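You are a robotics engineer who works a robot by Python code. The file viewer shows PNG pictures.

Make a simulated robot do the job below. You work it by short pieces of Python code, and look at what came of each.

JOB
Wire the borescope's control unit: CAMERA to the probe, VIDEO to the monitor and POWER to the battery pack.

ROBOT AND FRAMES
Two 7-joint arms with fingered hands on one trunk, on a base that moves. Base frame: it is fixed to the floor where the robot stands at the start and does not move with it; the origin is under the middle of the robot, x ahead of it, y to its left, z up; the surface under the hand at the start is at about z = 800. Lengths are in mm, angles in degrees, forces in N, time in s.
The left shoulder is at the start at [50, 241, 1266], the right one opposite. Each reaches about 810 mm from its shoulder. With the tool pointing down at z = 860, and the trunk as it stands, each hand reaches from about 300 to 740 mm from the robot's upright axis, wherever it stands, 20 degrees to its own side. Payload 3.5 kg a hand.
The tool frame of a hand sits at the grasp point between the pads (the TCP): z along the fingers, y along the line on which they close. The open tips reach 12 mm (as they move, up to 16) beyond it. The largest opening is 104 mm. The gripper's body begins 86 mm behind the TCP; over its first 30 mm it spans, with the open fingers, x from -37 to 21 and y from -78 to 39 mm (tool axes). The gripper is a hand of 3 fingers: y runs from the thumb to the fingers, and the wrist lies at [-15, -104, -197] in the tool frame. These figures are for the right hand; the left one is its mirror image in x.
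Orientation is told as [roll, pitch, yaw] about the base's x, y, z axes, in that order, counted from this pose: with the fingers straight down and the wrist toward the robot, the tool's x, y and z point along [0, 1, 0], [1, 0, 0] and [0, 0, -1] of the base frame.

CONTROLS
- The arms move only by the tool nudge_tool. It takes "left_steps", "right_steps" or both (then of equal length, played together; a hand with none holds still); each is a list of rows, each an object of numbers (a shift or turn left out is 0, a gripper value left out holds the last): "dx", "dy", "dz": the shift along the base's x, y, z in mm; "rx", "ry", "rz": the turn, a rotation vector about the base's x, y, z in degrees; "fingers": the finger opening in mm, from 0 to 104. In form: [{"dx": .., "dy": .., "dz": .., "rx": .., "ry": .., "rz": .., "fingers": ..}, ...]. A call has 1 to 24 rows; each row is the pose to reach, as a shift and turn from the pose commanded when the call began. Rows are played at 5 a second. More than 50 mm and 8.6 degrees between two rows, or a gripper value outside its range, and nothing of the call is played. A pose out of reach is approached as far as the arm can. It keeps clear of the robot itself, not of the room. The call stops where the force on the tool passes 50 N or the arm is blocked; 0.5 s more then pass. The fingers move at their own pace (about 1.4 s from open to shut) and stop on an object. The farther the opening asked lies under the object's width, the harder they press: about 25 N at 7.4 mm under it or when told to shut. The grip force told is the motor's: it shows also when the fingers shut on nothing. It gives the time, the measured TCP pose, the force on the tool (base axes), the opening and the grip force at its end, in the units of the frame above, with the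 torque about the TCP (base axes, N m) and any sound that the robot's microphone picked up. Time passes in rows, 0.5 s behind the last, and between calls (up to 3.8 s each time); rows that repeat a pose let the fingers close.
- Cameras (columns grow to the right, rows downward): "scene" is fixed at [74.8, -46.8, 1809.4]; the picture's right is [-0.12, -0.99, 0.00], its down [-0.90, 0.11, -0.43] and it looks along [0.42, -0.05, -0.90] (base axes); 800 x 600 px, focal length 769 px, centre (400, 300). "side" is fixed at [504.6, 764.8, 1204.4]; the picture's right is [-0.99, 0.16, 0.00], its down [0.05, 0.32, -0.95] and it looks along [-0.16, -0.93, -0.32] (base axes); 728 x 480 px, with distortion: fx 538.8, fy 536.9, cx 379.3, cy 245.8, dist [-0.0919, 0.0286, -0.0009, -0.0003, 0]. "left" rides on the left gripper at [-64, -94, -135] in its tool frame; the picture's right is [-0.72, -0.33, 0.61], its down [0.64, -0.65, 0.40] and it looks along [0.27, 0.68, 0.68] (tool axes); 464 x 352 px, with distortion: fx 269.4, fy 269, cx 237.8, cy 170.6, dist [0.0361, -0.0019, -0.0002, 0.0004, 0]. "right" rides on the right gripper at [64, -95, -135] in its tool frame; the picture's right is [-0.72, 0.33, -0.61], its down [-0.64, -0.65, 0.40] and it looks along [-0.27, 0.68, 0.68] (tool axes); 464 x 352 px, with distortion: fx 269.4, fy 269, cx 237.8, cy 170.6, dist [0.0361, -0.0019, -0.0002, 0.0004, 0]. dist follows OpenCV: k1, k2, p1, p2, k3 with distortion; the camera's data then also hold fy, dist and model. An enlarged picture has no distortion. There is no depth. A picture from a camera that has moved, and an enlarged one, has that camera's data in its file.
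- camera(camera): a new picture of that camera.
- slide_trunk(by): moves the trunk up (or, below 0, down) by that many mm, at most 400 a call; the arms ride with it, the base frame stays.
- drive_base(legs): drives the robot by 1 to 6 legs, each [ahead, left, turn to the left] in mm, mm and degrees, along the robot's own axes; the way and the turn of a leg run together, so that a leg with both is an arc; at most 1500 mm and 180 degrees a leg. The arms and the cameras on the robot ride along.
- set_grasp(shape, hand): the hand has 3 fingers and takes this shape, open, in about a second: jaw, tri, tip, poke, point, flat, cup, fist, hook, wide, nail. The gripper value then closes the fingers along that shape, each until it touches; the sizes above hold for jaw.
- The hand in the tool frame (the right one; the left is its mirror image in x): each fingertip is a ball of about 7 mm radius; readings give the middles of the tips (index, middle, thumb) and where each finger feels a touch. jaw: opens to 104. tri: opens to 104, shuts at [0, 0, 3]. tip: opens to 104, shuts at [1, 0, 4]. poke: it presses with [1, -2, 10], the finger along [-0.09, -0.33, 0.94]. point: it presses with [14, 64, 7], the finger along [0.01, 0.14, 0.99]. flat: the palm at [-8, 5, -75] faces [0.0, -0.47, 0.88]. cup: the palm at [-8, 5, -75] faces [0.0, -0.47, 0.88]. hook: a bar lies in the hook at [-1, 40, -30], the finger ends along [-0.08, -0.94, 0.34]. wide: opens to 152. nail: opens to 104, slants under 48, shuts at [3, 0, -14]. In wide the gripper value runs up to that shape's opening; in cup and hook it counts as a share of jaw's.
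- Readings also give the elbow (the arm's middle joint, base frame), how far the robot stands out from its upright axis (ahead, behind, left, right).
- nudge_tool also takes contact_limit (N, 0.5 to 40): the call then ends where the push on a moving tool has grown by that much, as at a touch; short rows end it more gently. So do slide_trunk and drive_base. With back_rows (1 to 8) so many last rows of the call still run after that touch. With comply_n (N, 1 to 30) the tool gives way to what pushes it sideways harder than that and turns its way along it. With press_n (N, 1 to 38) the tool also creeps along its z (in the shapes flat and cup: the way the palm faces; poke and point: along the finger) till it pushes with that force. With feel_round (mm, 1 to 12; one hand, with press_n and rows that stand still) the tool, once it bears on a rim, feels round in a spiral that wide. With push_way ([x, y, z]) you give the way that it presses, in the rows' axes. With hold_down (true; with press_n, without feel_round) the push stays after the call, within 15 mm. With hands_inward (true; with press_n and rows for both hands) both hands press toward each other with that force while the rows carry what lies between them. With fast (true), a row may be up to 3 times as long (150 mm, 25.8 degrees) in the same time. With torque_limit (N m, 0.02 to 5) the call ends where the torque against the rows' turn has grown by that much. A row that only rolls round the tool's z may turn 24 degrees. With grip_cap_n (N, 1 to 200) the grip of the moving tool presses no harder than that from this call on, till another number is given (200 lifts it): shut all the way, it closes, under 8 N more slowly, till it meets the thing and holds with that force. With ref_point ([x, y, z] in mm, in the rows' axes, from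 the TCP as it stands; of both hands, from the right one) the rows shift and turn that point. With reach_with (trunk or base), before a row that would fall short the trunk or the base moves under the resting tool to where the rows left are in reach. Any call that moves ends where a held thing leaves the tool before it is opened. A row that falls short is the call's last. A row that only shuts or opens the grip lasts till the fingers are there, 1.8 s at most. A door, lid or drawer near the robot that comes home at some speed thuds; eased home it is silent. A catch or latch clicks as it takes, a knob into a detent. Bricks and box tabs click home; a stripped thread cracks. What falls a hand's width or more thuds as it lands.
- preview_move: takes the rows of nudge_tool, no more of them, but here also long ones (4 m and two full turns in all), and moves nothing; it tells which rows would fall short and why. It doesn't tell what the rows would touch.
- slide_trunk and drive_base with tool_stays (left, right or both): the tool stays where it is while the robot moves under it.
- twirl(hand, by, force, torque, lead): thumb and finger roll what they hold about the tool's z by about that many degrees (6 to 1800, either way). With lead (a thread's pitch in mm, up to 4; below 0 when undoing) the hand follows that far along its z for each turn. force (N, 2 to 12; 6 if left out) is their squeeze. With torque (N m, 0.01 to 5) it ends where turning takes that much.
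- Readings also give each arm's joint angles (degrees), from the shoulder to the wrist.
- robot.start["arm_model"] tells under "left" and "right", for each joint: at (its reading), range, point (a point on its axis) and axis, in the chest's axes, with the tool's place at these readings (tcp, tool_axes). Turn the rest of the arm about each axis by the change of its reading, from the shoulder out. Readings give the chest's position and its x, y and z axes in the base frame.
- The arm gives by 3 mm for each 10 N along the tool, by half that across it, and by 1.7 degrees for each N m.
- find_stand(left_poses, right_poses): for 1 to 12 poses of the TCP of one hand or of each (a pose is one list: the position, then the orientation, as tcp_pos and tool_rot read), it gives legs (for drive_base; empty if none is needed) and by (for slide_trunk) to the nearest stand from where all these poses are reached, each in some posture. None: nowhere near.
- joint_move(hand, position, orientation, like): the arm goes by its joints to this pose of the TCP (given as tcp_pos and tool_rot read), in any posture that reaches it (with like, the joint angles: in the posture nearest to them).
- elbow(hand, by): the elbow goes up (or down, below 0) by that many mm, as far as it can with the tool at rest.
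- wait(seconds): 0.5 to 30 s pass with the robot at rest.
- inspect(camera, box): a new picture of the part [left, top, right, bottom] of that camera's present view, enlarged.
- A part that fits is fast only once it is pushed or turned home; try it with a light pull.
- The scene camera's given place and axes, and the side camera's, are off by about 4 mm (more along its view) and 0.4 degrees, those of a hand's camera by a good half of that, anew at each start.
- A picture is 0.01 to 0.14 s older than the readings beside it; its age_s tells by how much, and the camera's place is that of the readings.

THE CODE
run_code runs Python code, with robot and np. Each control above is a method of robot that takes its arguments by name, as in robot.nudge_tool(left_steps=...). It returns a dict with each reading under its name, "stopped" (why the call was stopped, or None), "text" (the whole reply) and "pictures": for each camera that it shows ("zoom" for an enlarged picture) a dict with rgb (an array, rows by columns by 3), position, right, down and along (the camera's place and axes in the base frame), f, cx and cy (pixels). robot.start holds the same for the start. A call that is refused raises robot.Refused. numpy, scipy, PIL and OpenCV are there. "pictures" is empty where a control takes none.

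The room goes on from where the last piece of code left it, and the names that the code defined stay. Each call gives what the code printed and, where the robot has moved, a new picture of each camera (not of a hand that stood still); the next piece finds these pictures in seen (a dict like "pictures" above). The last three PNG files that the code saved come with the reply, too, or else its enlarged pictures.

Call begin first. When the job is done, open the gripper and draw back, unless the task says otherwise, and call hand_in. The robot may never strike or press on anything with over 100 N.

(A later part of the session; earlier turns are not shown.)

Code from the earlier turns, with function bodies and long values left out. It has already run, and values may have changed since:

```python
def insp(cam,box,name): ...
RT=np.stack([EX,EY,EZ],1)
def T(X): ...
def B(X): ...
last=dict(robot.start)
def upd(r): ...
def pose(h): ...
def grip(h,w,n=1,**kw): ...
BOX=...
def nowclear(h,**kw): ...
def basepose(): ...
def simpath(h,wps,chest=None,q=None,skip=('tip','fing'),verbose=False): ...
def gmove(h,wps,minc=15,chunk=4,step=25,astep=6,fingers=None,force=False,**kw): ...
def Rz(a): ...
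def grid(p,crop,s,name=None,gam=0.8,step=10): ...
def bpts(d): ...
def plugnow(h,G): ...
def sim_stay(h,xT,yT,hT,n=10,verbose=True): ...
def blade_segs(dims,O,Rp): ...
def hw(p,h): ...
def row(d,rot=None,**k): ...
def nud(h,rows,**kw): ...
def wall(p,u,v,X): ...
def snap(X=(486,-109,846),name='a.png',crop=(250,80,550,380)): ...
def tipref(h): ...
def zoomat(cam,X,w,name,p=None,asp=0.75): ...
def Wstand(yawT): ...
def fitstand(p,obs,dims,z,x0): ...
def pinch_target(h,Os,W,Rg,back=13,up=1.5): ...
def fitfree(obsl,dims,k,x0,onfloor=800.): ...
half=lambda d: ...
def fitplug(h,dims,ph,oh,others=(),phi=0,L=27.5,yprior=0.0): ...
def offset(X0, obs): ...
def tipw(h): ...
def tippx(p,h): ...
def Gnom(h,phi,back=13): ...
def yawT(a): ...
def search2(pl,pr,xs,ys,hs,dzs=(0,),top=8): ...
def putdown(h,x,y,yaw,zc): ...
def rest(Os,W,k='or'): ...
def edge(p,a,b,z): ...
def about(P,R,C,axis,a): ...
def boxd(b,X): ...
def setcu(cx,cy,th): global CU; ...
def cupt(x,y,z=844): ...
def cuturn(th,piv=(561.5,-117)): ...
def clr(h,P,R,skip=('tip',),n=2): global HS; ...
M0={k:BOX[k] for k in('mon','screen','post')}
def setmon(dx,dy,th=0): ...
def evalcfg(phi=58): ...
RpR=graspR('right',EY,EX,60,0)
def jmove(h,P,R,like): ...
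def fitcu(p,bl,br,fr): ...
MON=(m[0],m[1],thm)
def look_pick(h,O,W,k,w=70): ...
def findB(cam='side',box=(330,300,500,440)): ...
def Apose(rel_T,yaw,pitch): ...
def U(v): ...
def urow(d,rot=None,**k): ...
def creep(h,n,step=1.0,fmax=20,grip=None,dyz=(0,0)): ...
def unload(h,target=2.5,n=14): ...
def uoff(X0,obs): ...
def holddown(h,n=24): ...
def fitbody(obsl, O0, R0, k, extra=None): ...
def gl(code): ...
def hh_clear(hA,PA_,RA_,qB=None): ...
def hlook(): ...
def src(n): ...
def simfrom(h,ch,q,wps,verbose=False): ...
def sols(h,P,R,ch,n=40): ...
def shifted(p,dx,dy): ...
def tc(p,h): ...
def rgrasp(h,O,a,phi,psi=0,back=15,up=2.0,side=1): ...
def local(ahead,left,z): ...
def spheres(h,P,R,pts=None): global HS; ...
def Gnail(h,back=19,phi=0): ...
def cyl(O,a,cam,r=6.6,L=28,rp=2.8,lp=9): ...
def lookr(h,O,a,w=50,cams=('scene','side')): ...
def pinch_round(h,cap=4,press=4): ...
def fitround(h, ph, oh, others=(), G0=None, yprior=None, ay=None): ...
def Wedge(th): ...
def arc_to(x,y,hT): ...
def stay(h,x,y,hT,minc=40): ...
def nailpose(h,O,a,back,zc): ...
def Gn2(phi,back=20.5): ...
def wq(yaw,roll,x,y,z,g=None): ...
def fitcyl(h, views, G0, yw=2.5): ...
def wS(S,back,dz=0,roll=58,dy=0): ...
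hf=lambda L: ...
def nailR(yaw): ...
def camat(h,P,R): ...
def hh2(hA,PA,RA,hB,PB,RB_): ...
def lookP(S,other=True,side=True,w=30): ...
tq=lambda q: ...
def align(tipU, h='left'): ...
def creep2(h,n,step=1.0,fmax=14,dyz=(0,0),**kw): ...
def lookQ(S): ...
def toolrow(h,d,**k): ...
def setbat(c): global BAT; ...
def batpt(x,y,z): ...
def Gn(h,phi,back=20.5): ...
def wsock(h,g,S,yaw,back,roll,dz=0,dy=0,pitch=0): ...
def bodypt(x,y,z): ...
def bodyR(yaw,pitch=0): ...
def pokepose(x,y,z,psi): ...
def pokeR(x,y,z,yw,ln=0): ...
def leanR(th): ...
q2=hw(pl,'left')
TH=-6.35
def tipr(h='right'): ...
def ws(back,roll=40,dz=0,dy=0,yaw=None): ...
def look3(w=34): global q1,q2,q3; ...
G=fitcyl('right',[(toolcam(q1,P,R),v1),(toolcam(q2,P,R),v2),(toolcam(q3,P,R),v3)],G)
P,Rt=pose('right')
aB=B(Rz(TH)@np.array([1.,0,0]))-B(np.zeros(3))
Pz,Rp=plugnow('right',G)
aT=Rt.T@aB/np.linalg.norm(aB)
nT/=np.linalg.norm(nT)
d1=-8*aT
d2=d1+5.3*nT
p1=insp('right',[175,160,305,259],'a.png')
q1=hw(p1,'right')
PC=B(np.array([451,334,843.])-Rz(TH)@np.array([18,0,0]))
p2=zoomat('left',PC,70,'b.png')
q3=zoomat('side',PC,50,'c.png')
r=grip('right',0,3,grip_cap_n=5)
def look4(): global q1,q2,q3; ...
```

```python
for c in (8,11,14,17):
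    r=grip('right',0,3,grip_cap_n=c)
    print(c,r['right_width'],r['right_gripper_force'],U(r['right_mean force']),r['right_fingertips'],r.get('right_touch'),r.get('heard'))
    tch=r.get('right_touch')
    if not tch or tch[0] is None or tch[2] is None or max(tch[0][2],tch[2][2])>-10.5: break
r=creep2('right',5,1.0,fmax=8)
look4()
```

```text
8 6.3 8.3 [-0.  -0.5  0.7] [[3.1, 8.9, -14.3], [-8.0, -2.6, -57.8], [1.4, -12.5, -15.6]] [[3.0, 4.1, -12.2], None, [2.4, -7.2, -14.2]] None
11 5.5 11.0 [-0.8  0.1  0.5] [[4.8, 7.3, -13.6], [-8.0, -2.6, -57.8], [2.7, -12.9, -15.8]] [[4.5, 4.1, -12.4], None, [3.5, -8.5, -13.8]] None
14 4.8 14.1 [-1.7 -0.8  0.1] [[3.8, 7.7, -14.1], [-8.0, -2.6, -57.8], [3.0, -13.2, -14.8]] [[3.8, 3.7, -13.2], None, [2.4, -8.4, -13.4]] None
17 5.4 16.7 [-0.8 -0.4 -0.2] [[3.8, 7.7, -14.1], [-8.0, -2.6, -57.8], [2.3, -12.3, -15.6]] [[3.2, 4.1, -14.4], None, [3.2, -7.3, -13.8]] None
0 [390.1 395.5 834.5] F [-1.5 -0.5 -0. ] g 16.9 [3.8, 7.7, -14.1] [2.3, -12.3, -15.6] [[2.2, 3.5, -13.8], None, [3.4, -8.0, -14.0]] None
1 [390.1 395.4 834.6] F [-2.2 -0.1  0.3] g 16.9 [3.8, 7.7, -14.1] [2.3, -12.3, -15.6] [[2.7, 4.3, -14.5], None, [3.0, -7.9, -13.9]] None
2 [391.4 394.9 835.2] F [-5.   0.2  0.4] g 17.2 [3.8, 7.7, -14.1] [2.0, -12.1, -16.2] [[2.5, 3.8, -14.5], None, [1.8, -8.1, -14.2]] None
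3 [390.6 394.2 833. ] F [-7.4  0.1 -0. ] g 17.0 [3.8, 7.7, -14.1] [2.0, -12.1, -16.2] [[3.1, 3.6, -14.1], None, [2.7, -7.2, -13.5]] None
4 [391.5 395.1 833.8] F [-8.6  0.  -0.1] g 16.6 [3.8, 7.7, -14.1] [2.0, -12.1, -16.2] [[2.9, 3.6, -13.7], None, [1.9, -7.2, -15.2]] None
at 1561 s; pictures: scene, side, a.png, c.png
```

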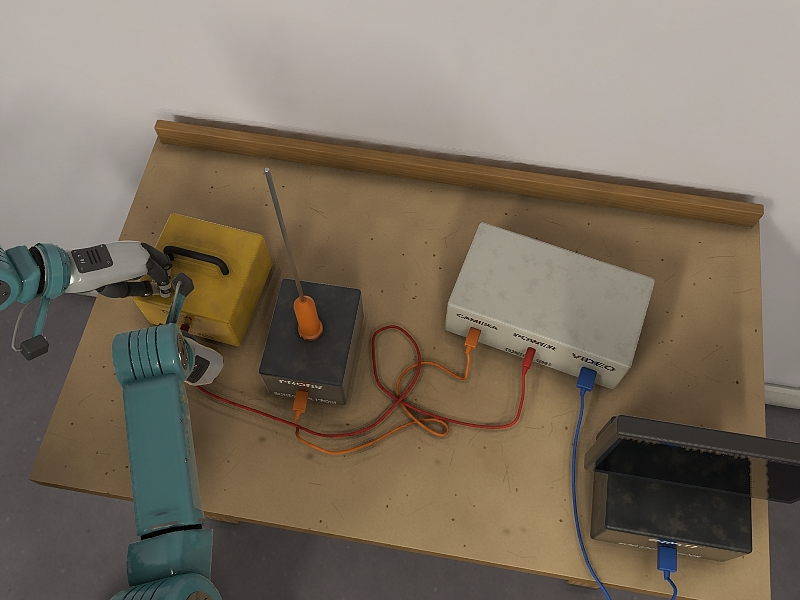

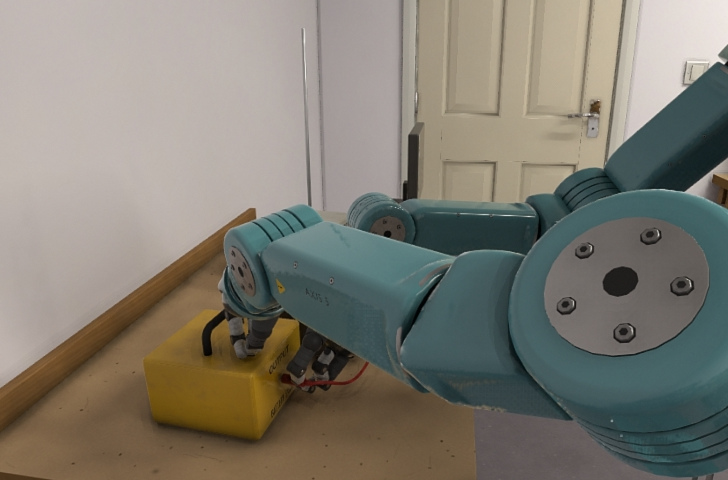

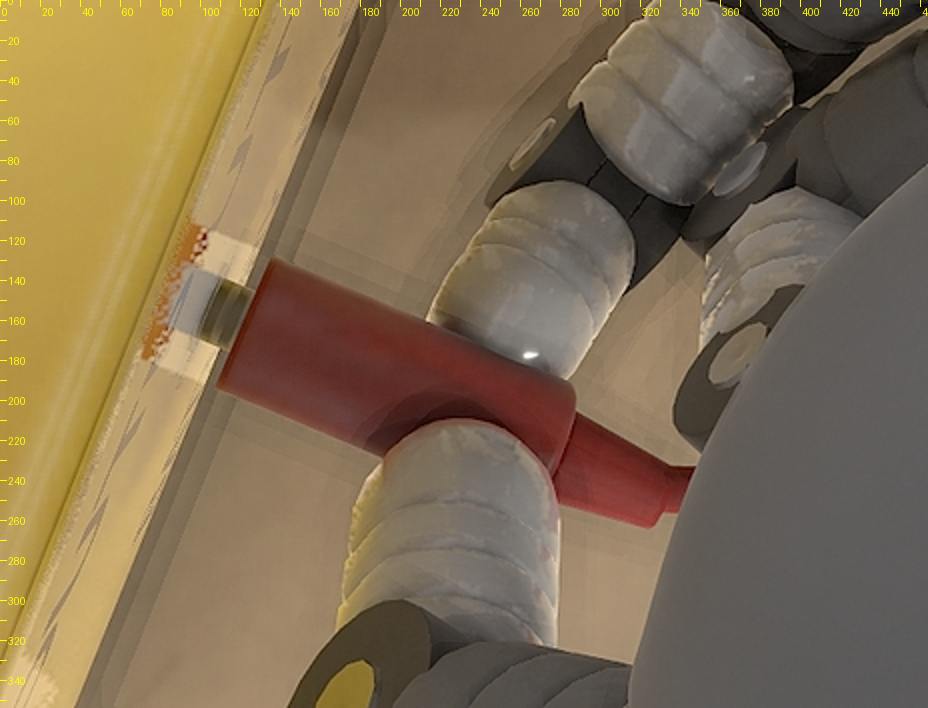

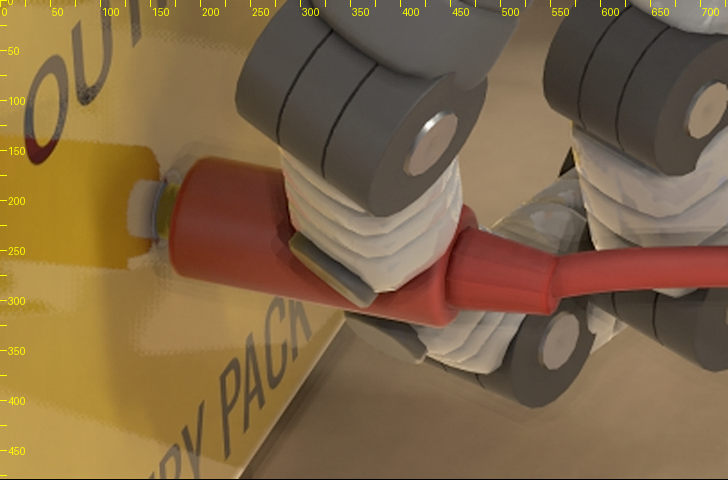

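```python
r=creep2('right',4,1.0,fmax=13,dyz=(0,0.25))
look4()
```

```text
0 [392.  395.1 834.7] F [-9.4 -0.3  0.3] g 16.3 [3.8, 7.7, -14.1] [2.0, -12.1, -16.2] [[2.8, 4.2, -13.3], None, [2.3, -7.5, -13.4]] None
1 [391.7 394.5 833.6] F [-9.3 -0.2 -0.2] g 17.5 [3.8, 7.7, -14.1] [2.0, -12.1, -16.2] [[3.1, 4.2, -14.2], None, [1.6, -5.9, -14.6]] None
2 [393.7 393.8 834.2] F [-8.7 -0.5  0.4] g 17.4 [3.8, 7.7, -14.1] [2.0, -12.1, -16.2] [[2.9, 3.4, -14.2], None, [2.4, -7.1, -14.4]] snap
at 1563 s; pictures: scene, side, a.png, c.png
```

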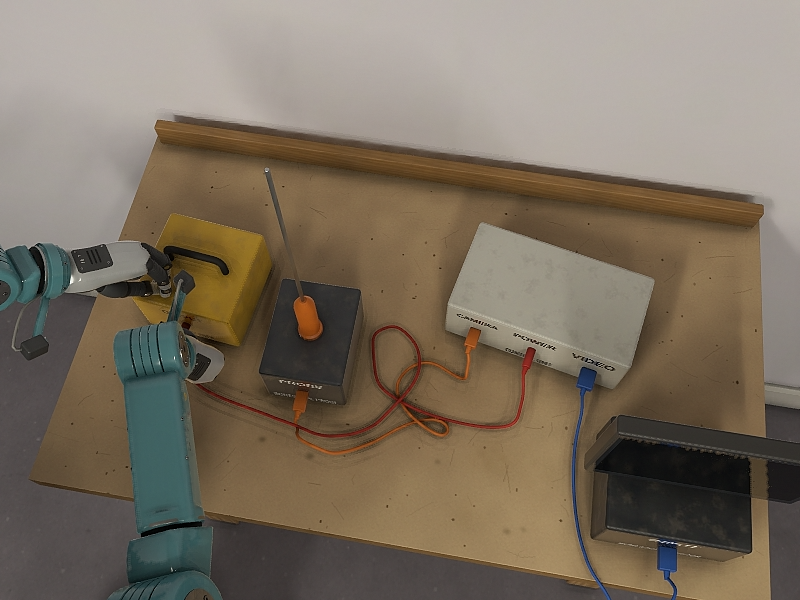

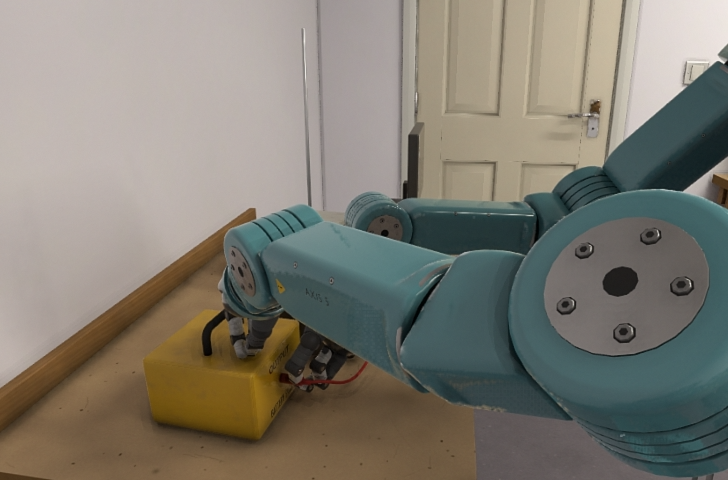

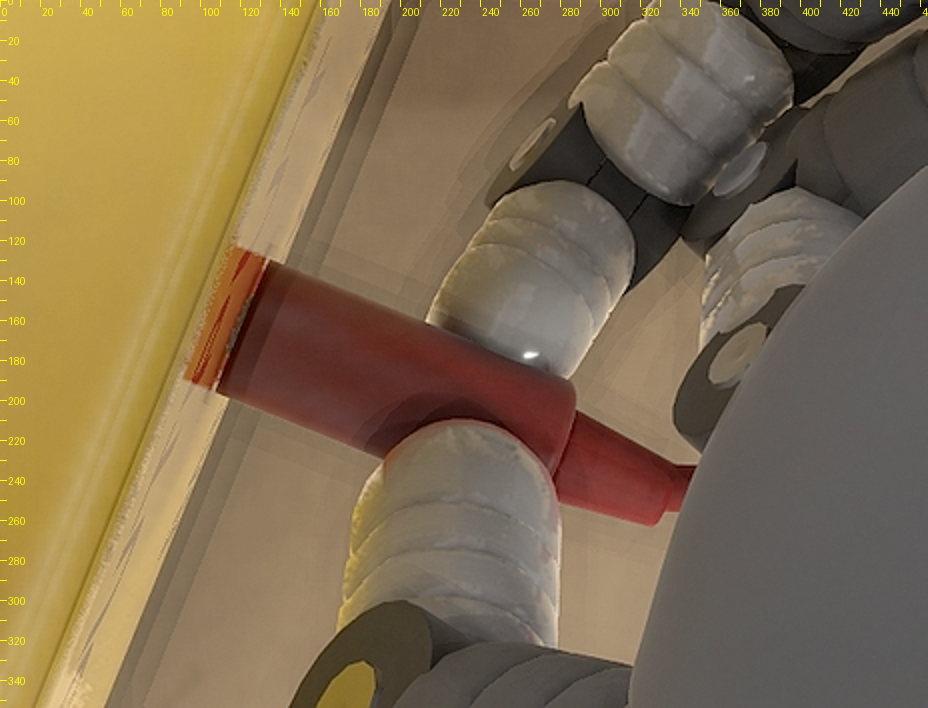

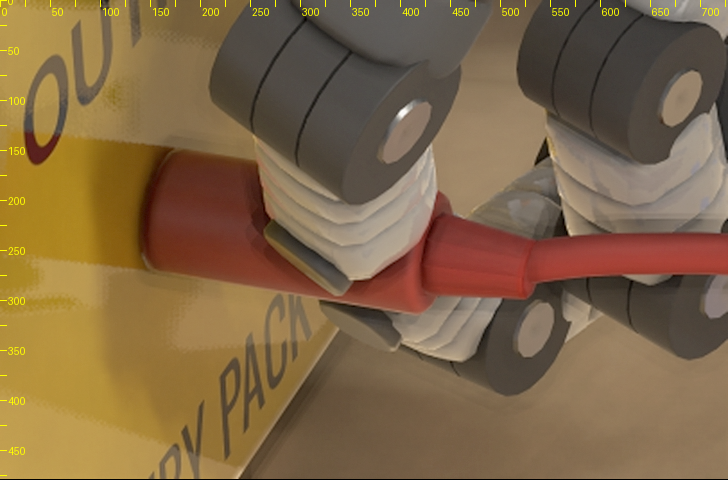

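```python
r=creep2('right',1,1.0,fmax=14)
unload('right',target=2.3)
look4()
```

```text
0 [395.  394.6 835.1] F [-11.3  -0.4  -0.1] g 17.1 [3.8, 7.7, -14.1] [2.0, -12.1, -16.2] [[2.7, 4.1, -13.3], None, [1.8, -7.1, -15.0]] None
[394.7 394.3 836. ] [-7.1 -0.2 -0.2]
[391.8 394.  834.5] [-5.1  0.2  0. ]
[393.2 394.5 835.1] [-0.9  0.9 -0.4]
[392.6 395.3 835.9] [ 2.2 -0.2  0.2]
[392.3 395.4 835.8] [3.  0.  0.3]
at 1568 s; pictures: scene, side, a.png, c.png
```

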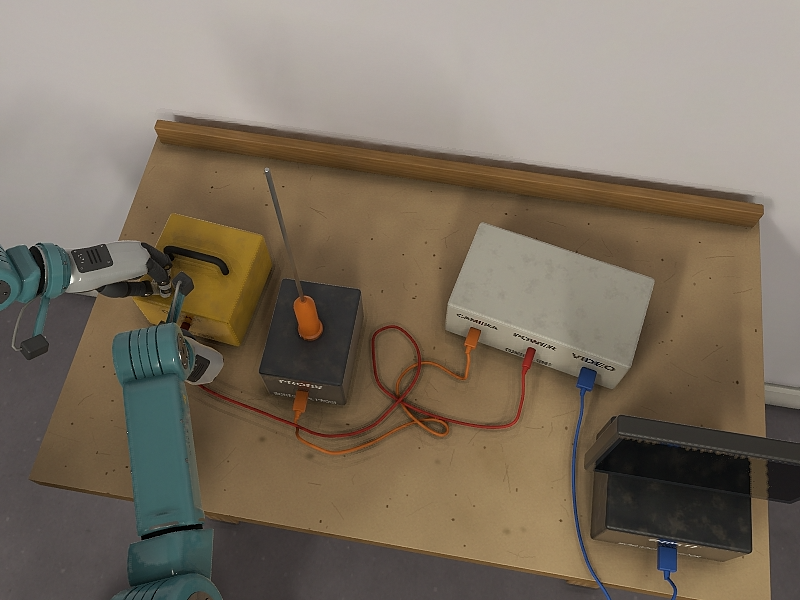

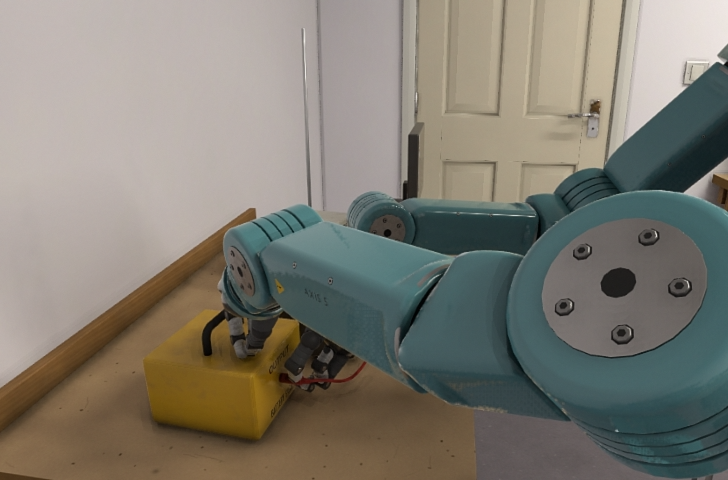

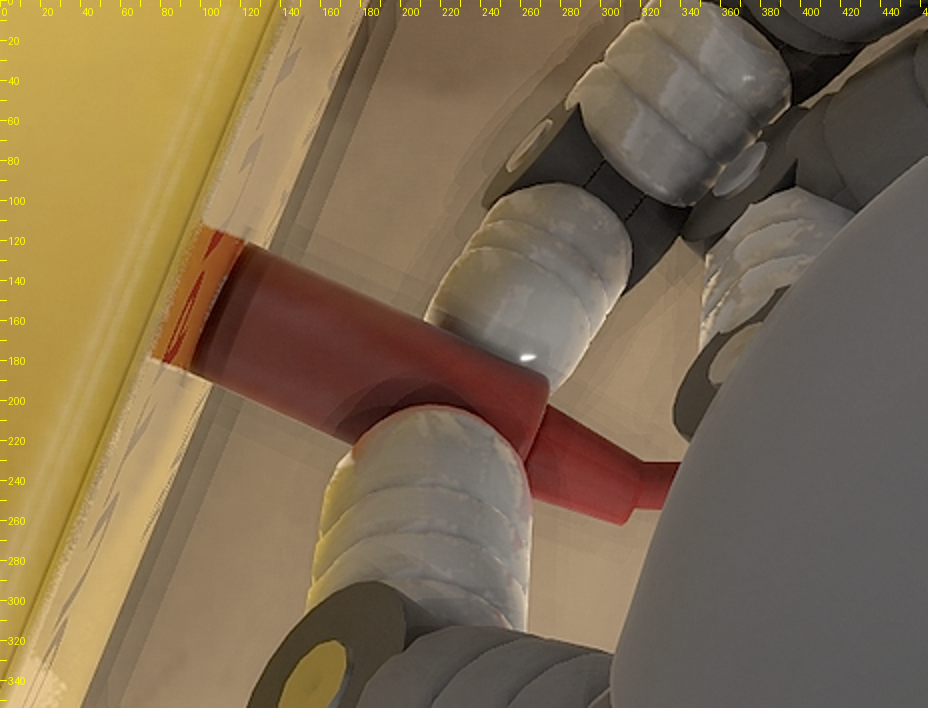

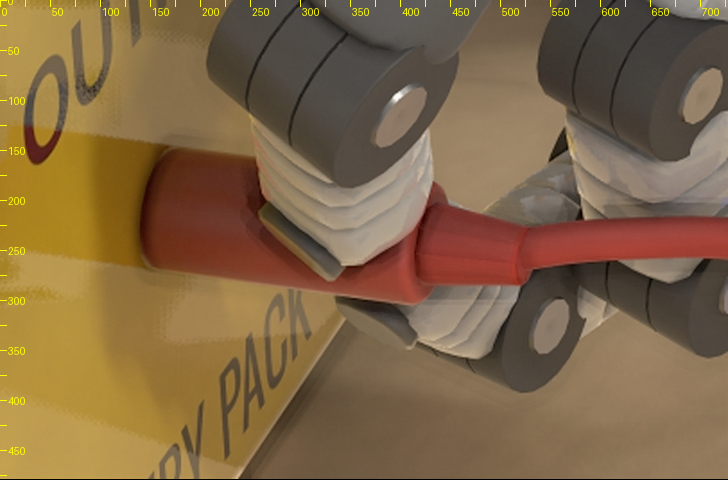

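```python
r=upd(robot.nudge_tool(right_steps=[urow([1.3,0,0])]*3)); print(U(r['right_mean force']))
r=grip('right',26,3,grip_cap_n=8); print(r['right_width'],U(r['right_mean force']),r.get('right_touch'))
r=nud('right',[toolrow('right',[0,0,-z],fingers=26) for z in (5,10,15,20,25,25)],contact_limit=2.0)
look4()
```

```text
[2.1 0.5 1.7]
26.6 [ 0.4 -0.   0.6] None
t=1571 stopped=None
 right T=[420.6 331.9 849.5] rpy=[  20.5   50.2 -118.1] F(T)=[ 0.1 -0.6  0.3] M=[np.float64(0.01), np.float64(0.0), np.float64(0.01)] w=26.3 g=0.0 q=[ 39  11 -31  76  26 -80 138]
at 1571 s; pictures: scene, right, side, a.png, c.png
```

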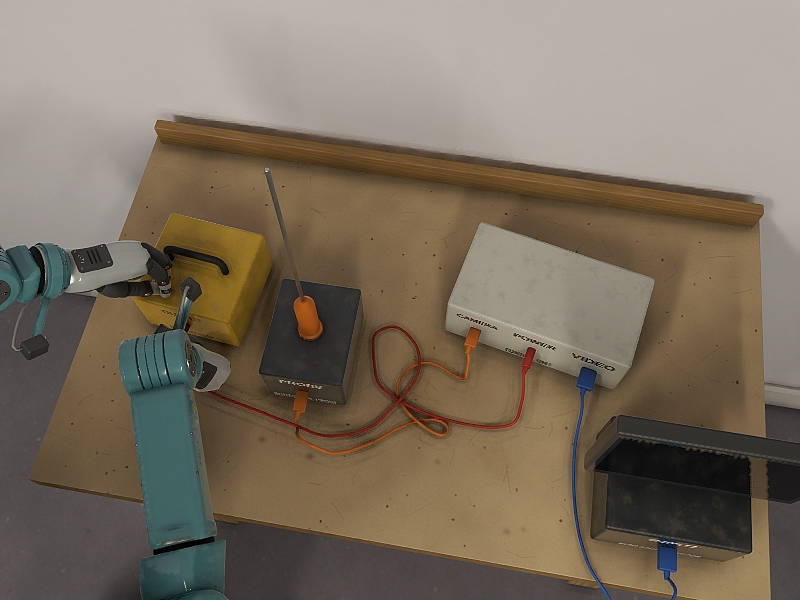

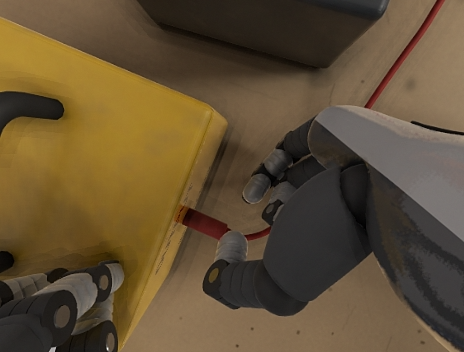

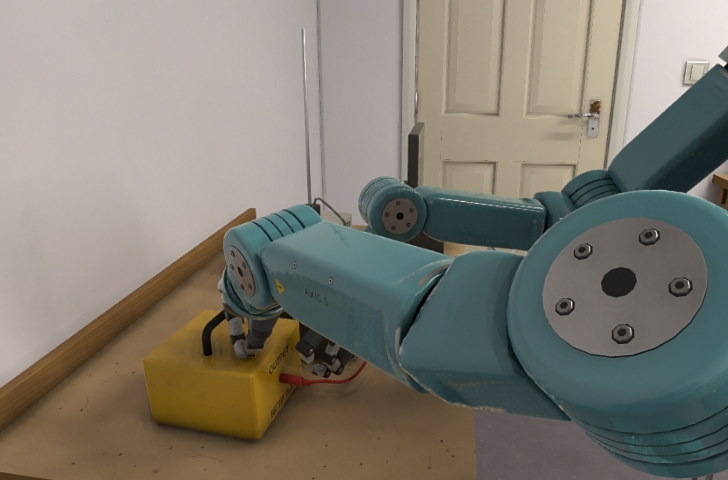

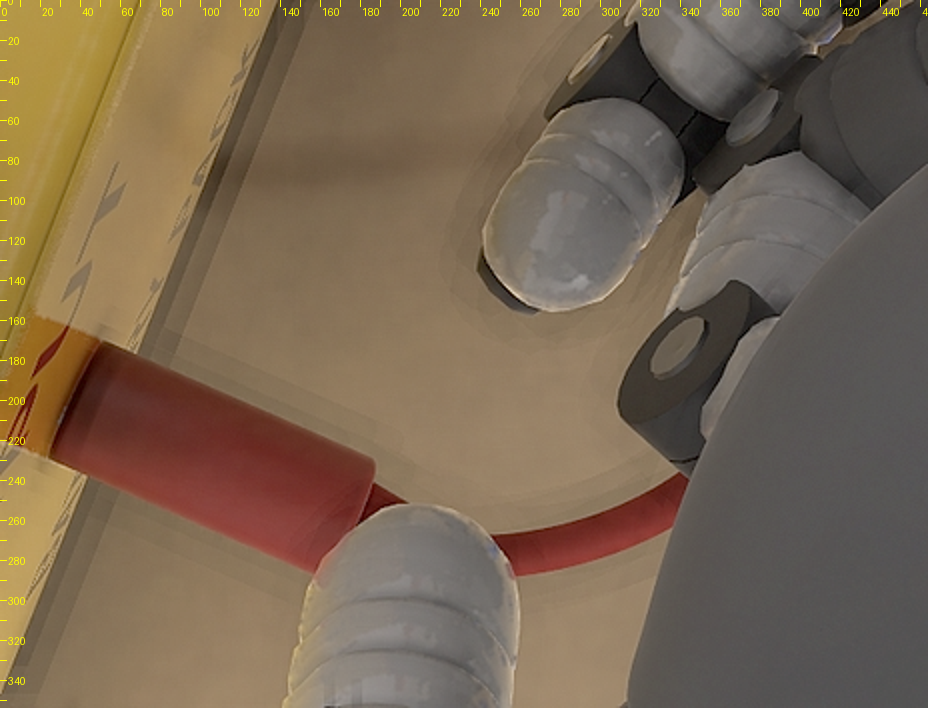

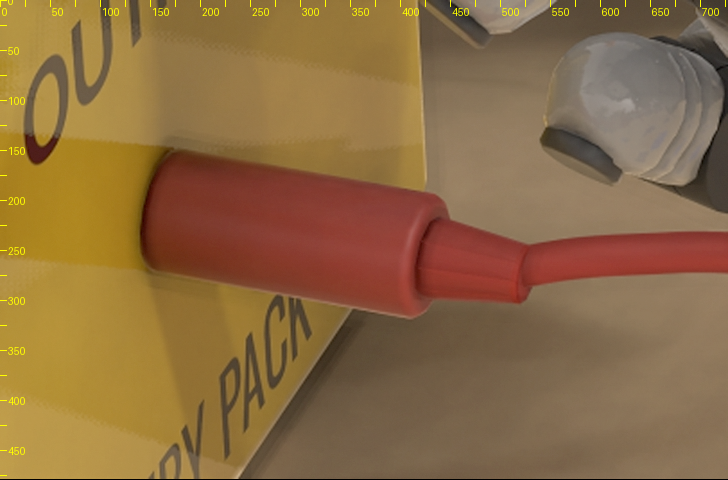

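```python
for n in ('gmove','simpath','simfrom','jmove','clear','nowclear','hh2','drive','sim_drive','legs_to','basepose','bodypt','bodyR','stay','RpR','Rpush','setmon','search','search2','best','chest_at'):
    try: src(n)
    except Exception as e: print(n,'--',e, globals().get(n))
print(BOX); print(MON); print(basepose())
```

```text
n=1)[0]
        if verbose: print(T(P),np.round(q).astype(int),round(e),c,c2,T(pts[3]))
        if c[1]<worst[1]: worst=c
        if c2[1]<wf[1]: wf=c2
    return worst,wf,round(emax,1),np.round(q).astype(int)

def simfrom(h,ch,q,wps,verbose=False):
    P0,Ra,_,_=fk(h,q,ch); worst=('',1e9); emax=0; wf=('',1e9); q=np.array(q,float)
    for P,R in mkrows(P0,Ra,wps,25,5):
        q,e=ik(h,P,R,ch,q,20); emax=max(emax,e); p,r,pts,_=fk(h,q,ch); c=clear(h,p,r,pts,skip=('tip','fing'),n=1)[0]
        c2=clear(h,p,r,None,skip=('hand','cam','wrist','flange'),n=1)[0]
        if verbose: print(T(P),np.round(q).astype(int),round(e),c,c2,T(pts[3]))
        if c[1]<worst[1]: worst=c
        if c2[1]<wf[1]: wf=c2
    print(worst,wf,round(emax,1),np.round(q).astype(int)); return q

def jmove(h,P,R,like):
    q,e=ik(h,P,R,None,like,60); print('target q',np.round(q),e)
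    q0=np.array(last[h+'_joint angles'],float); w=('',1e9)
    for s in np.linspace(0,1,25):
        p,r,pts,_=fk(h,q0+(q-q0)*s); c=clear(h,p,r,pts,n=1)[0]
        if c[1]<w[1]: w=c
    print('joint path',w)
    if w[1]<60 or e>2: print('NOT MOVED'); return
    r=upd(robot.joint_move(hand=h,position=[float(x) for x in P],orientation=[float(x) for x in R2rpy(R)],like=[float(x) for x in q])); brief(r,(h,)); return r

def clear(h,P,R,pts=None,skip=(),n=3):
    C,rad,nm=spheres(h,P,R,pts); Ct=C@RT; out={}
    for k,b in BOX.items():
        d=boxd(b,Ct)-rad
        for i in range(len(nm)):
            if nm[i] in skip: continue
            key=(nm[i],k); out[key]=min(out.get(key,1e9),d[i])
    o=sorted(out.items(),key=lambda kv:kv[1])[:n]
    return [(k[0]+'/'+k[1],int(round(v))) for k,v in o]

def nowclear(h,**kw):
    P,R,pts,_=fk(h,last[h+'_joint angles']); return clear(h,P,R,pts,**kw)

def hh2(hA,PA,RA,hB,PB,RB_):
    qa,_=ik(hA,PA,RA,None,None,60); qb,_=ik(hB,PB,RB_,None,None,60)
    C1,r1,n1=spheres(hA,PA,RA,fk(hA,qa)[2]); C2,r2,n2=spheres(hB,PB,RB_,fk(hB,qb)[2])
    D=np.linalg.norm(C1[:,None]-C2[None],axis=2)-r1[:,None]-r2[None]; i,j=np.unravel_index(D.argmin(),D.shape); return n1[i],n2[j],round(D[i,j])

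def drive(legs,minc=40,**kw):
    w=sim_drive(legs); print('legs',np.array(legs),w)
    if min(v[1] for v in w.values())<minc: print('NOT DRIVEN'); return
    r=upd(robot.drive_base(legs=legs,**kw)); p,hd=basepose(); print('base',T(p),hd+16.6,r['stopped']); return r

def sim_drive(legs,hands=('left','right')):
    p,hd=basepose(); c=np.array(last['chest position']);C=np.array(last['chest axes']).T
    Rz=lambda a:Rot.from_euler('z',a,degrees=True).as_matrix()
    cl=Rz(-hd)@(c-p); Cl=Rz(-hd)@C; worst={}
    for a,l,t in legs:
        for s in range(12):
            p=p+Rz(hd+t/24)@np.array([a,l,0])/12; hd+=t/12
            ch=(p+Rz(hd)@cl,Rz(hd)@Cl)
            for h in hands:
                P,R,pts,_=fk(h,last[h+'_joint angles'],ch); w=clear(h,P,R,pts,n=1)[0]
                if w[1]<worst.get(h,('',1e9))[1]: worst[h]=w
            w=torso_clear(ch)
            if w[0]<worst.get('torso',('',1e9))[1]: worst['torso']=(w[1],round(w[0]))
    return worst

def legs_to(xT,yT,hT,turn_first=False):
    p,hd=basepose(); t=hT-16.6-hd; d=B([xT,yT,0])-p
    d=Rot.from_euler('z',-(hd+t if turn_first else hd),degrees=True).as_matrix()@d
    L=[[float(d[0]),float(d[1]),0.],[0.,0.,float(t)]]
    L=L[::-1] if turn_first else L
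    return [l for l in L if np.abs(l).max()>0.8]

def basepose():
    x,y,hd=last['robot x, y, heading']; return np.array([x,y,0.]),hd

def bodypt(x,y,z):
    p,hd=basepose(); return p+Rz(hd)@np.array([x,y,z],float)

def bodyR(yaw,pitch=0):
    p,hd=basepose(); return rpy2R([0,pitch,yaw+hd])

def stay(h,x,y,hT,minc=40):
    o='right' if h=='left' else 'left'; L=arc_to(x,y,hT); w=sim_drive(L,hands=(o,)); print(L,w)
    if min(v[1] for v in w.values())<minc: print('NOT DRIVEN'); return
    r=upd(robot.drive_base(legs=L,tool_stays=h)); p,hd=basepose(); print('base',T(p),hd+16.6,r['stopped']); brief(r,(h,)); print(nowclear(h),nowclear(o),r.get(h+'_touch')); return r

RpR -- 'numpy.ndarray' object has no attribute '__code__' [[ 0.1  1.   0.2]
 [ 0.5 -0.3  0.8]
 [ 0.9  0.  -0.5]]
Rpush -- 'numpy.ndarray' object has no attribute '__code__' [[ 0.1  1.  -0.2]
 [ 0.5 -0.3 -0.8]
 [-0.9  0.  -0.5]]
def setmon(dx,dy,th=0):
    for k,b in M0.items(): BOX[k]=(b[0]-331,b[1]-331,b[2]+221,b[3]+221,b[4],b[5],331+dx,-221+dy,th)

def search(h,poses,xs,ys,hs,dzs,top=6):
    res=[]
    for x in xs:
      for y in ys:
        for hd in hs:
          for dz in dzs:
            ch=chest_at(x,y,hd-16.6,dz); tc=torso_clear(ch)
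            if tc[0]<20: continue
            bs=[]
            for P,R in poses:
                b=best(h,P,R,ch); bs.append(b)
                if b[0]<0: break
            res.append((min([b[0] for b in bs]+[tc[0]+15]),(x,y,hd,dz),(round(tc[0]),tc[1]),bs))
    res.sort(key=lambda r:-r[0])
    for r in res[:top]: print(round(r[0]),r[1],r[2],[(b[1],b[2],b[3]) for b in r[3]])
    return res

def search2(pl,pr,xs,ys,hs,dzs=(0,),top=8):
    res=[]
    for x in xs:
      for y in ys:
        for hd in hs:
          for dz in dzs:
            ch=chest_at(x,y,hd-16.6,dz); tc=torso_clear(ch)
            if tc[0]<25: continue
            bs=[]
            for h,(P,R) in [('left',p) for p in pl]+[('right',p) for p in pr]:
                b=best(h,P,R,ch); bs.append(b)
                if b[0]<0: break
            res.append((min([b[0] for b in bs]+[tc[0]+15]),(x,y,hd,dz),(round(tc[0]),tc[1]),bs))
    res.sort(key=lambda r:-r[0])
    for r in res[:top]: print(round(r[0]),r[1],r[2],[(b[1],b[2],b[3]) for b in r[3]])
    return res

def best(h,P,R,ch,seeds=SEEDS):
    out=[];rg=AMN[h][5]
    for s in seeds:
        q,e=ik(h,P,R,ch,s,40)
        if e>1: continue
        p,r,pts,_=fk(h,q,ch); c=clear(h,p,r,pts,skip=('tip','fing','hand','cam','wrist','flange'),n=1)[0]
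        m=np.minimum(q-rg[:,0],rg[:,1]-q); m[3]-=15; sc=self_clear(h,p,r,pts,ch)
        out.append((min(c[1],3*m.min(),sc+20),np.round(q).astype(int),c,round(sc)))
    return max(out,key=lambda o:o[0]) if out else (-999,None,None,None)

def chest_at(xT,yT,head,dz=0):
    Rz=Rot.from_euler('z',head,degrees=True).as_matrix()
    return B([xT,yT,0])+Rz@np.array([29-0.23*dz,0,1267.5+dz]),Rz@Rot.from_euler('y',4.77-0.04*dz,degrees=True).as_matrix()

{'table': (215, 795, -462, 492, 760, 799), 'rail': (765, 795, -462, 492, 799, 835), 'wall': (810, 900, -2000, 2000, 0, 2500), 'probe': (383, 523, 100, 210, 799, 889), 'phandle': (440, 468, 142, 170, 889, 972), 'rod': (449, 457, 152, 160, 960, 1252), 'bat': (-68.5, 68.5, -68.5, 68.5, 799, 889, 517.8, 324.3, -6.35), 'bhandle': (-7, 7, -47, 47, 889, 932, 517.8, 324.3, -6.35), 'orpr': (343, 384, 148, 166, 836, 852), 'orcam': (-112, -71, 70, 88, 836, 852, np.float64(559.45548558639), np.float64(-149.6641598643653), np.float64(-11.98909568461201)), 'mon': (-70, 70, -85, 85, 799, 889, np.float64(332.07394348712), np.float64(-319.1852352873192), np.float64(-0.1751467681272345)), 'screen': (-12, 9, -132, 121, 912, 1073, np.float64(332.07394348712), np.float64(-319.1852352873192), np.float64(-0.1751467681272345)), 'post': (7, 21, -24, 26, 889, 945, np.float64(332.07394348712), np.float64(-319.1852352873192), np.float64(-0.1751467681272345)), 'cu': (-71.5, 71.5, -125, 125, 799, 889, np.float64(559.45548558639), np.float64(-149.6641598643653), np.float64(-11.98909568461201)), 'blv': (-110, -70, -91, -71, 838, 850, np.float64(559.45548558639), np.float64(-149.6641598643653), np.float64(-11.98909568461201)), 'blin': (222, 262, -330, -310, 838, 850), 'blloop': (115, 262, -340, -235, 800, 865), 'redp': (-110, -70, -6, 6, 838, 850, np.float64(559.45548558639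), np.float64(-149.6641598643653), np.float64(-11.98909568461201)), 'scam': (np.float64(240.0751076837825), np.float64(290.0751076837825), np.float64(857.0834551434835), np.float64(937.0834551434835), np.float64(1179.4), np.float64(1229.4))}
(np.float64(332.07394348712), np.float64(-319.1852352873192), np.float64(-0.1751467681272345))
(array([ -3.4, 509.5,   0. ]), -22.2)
at 1571 s; pictures: none, as the robot has not moved
```

```python
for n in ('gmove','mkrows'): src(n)
import inspect as _i
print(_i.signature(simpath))
Pr,Rr_=pose('right'); Pl_,Rl_=pose('left')
w1=[(Pr+Rr_@np.array([0,0,-25.]),Rr_),(B([370,290,950]),Rr_),(B([330,270,1010]),Rr_)]
print(simpath('right',w1,verbose=True))
print([hh2('right',P,R,'left',Pl_,Rl_) for P,R in [(Pr,Rr_)]+w1])
print(T(bodypt(350,-330,1140)),T(bodypt(380,380,1080)))
```

```text
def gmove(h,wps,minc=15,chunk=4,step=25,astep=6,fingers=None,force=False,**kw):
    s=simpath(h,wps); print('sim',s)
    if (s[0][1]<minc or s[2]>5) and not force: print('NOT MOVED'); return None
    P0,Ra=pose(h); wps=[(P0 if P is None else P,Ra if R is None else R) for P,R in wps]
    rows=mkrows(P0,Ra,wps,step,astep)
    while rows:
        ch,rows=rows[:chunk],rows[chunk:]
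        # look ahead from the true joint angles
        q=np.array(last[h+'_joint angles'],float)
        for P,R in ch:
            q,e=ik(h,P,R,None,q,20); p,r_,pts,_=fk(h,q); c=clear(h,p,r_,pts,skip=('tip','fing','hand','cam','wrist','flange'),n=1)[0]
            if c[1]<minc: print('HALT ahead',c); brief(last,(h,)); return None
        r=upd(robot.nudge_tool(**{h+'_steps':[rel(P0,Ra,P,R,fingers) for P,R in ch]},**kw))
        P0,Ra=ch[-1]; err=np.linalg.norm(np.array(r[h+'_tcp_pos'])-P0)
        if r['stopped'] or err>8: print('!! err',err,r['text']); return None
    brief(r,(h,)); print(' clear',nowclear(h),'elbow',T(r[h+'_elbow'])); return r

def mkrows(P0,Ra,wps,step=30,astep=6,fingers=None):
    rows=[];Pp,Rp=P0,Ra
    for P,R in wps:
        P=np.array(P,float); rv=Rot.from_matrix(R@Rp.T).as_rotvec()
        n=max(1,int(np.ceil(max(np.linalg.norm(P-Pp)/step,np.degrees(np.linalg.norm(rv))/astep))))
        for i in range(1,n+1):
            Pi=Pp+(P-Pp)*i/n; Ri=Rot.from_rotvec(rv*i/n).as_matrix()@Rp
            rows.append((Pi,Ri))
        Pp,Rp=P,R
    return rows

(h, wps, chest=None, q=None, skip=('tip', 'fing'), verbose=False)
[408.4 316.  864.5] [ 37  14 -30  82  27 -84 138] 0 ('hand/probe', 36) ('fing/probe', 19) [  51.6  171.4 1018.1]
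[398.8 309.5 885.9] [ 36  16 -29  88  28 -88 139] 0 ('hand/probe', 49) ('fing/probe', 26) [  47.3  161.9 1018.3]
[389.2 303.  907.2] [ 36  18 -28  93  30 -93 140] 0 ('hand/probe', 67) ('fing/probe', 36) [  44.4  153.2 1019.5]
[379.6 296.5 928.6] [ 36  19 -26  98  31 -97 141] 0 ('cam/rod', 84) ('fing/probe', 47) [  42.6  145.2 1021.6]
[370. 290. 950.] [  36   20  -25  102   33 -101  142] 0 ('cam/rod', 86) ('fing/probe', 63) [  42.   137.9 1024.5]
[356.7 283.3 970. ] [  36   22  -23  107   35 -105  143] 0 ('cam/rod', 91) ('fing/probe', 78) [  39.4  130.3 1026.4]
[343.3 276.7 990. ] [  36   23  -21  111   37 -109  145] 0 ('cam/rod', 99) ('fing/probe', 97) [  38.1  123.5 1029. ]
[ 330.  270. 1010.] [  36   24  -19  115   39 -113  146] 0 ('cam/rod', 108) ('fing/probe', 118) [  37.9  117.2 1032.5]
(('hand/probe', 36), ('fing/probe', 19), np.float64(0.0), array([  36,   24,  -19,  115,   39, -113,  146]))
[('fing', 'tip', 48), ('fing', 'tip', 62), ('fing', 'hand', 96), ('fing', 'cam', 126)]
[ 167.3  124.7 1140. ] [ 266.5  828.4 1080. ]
at 1571 s; pictures: none, as the robot has not moved
```

```python
r=gmove('right',w1[:2],contact_limit=3)
if r is not None:
    r=gmove('right',w1[2:])
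if r is not None:
    r=nud('left',[row([0,0,z]) for z in (3,6,10,16,24,34,45,45)])
print(nowclear('left'))
```

```text
sim (('hand/probe', 36), ('fing/probe', 19), np.float64(0.0), array([  36,   20,  -25,  102,   33, -101,  142]))
t=1577 stopped=None
 right T=[370.  293.  950.9] rpy=[  20.5   50.2 -118.1] F(T)=[0.1 0.7 0.8] M=[np.float64(0.01), np.float64(0.0), np.float64(-0.01)] w=26.3 g=0.0 q=[  36   20  -25  102   33 -101  142]
 clear [('fing/probe', 65), ('fing/bat', 85), ('tip/probe', 86)] elbow [  45.3  138.4 1026.1]
sim (('cam/rod', 93), ('fing/probe', 80), np.float64(0.0), array([  37,   24,  -19,  115,   40, -113,  146]))
t=1578 stopped=None
 right T=[ 329.7  268.2 1010.1] rpy=[  20.5   50.2 -118. ] F(T)=[ 0.2 -1.   0. ] M=[np.float64(0.0), np.float64(0.04), np.float64(0.0)] w=26.3 g=0.1 q=[  37   26  -20  116   41 -112  148]
 clear [('cam/rod', 108), ('fing/probe', 119), ('fing/phandle', 131)] elbow [  40.1  108.  1035.8]
t=1580 stopped=None
 left T=[471.9 370.1 930.7] rpy=[  0.1 -14.  -68.5] F(T)=[-0.8 -0.4  0.1] M=[np.float64(-0.02), np.float64(-0.04), np.float64(-0.03)] w=0.1 g=19.7 q=[ 63   2 -59  55  52 -41  -6]
[('fing/bhandle', 14), ('tip/bhandle', 23), ('tip/bat', 30)]
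at 1580 s; pictures: scene, right, left, side
```

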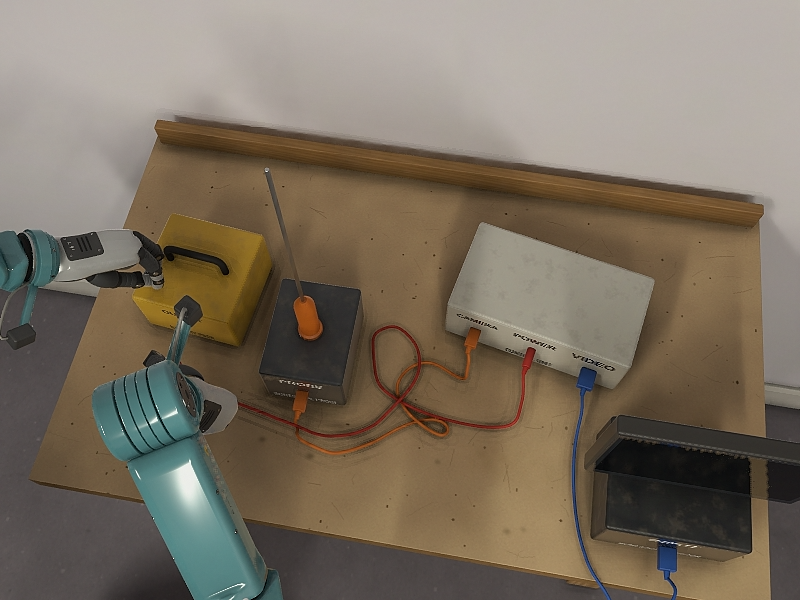

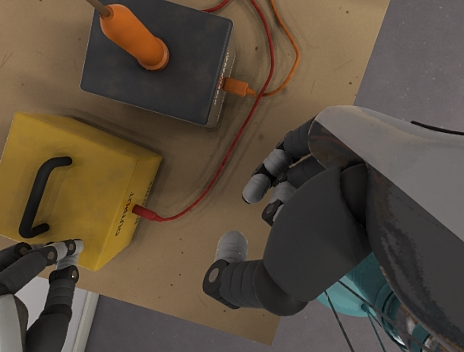

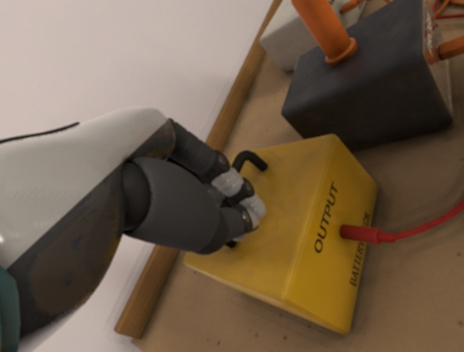

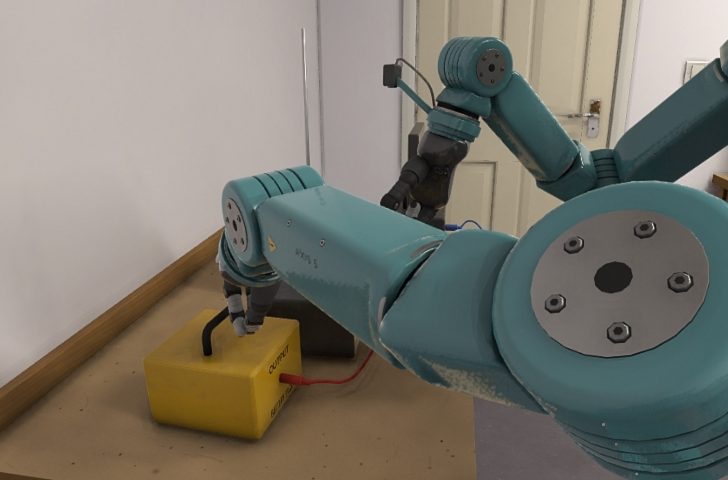

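```python
p=zoomat('right',B([370,157,844]),80,'a.png'); grid(p,(0,0,464,354),2,'a.png',gam=0.7)
p=zoomat('right',B([440,335,843]),80,'b.png'); grid(p,(0,0,464,354),2,'b.png',gam=0.7)
p=zoomat('left',B([370,157,844]),70,'c.png'); grid(p,(0,0,464,354),2,'c.png',gam=0.7)
```

```text
at 1580 s; pictures: a.png, b.png, c.png
```

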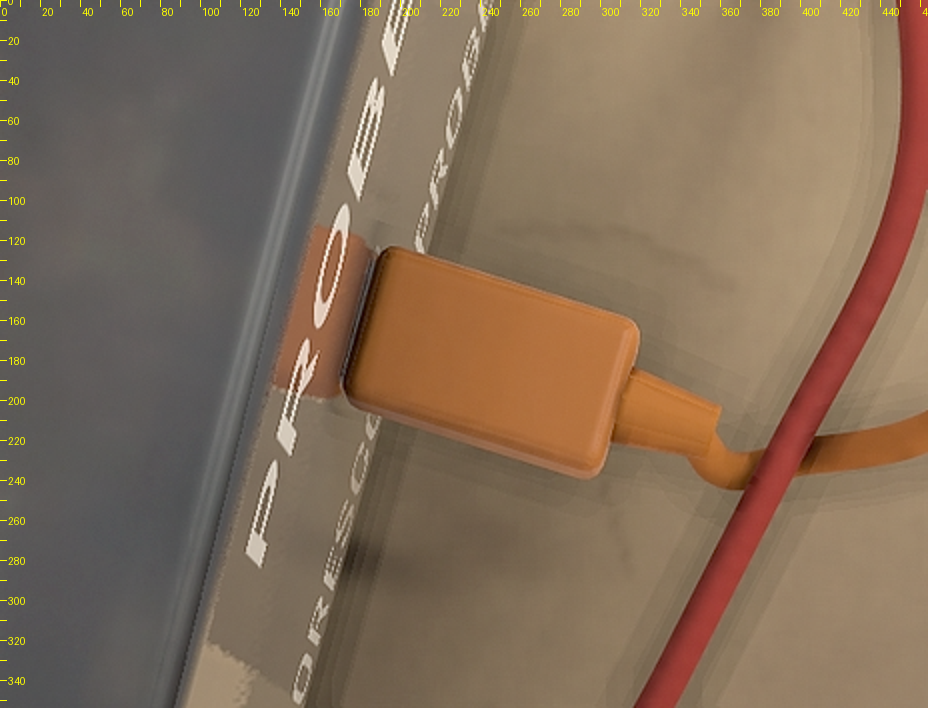

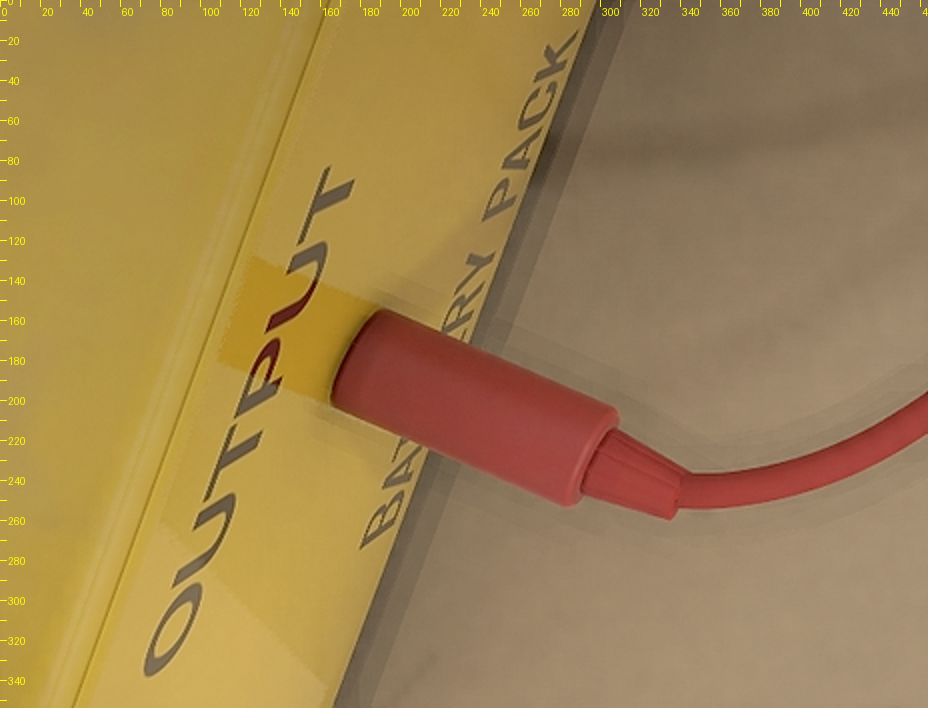

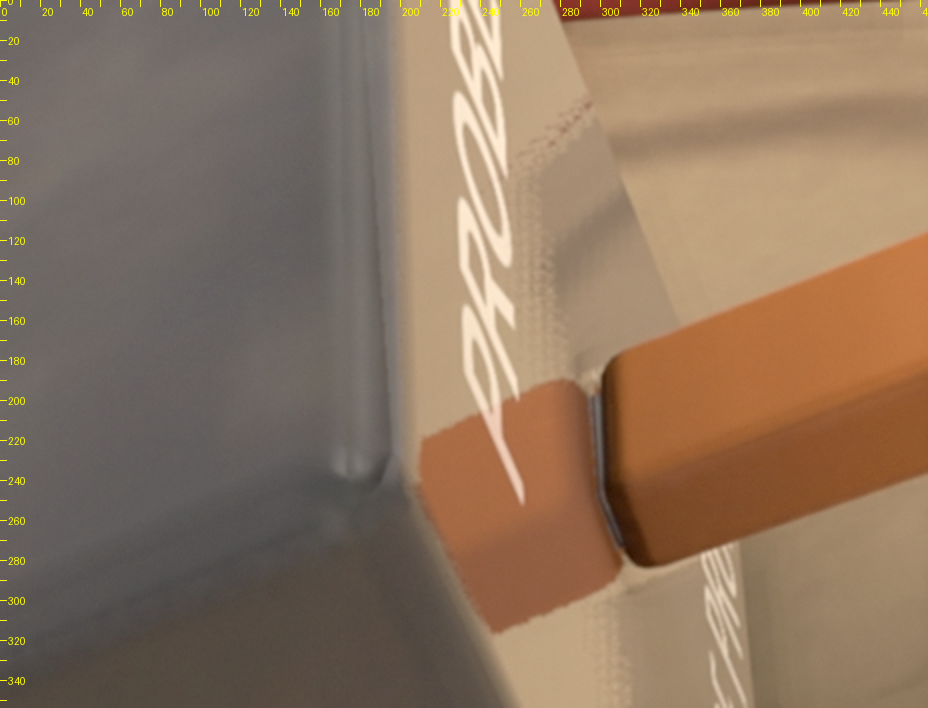

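```python
Pl_,Rl_=pose('left')
wl=[(B([440,410,975]),Rl_),(B([380,500,990]),Rl_),(bodypt(400,250,1010),bodyR(-35)),(bodypt(340,270,1010),bodyR(-25))]
print(simpath('left',wl,verbose=False))
Pr,Rr_=pose('right')
wr=[(B([260,230,1060]),Rr_),(bodypt(350,-330,1100),bodyR(35))]
print(simpath('right',wr,verbose=False))
print(np.round(RT.T@RpR,3).tolist())
for y in (-440,-404,-310):
    setmon(332,-319 if y<-400 else -225) if False else None
print(M0)
```

```text
(('wrist/scam', 26), ('fing/bhandle', 32), np.float64(29.4), array([ 36,  85, -40, 137,  69, -54,  28]))
(('cam/rod', 118), ('fing/probe', 135), np.float64(0.5), array([ -1,  66,  31, 135,  87, -86,   2]))
[[0.0, 1.0, 0.0], [0.5, 0.0, 0.866], [0.866, 0.0, -0.5]]
{'mon': (261, 401, -306, -136, 799, 889), 'screen': (319, 340, -353, -100, 912, 1073), 'post': (338, 352, -245, -195, 889, 945)}
at 1580 s; pictures: none, as the robot has not moved
```

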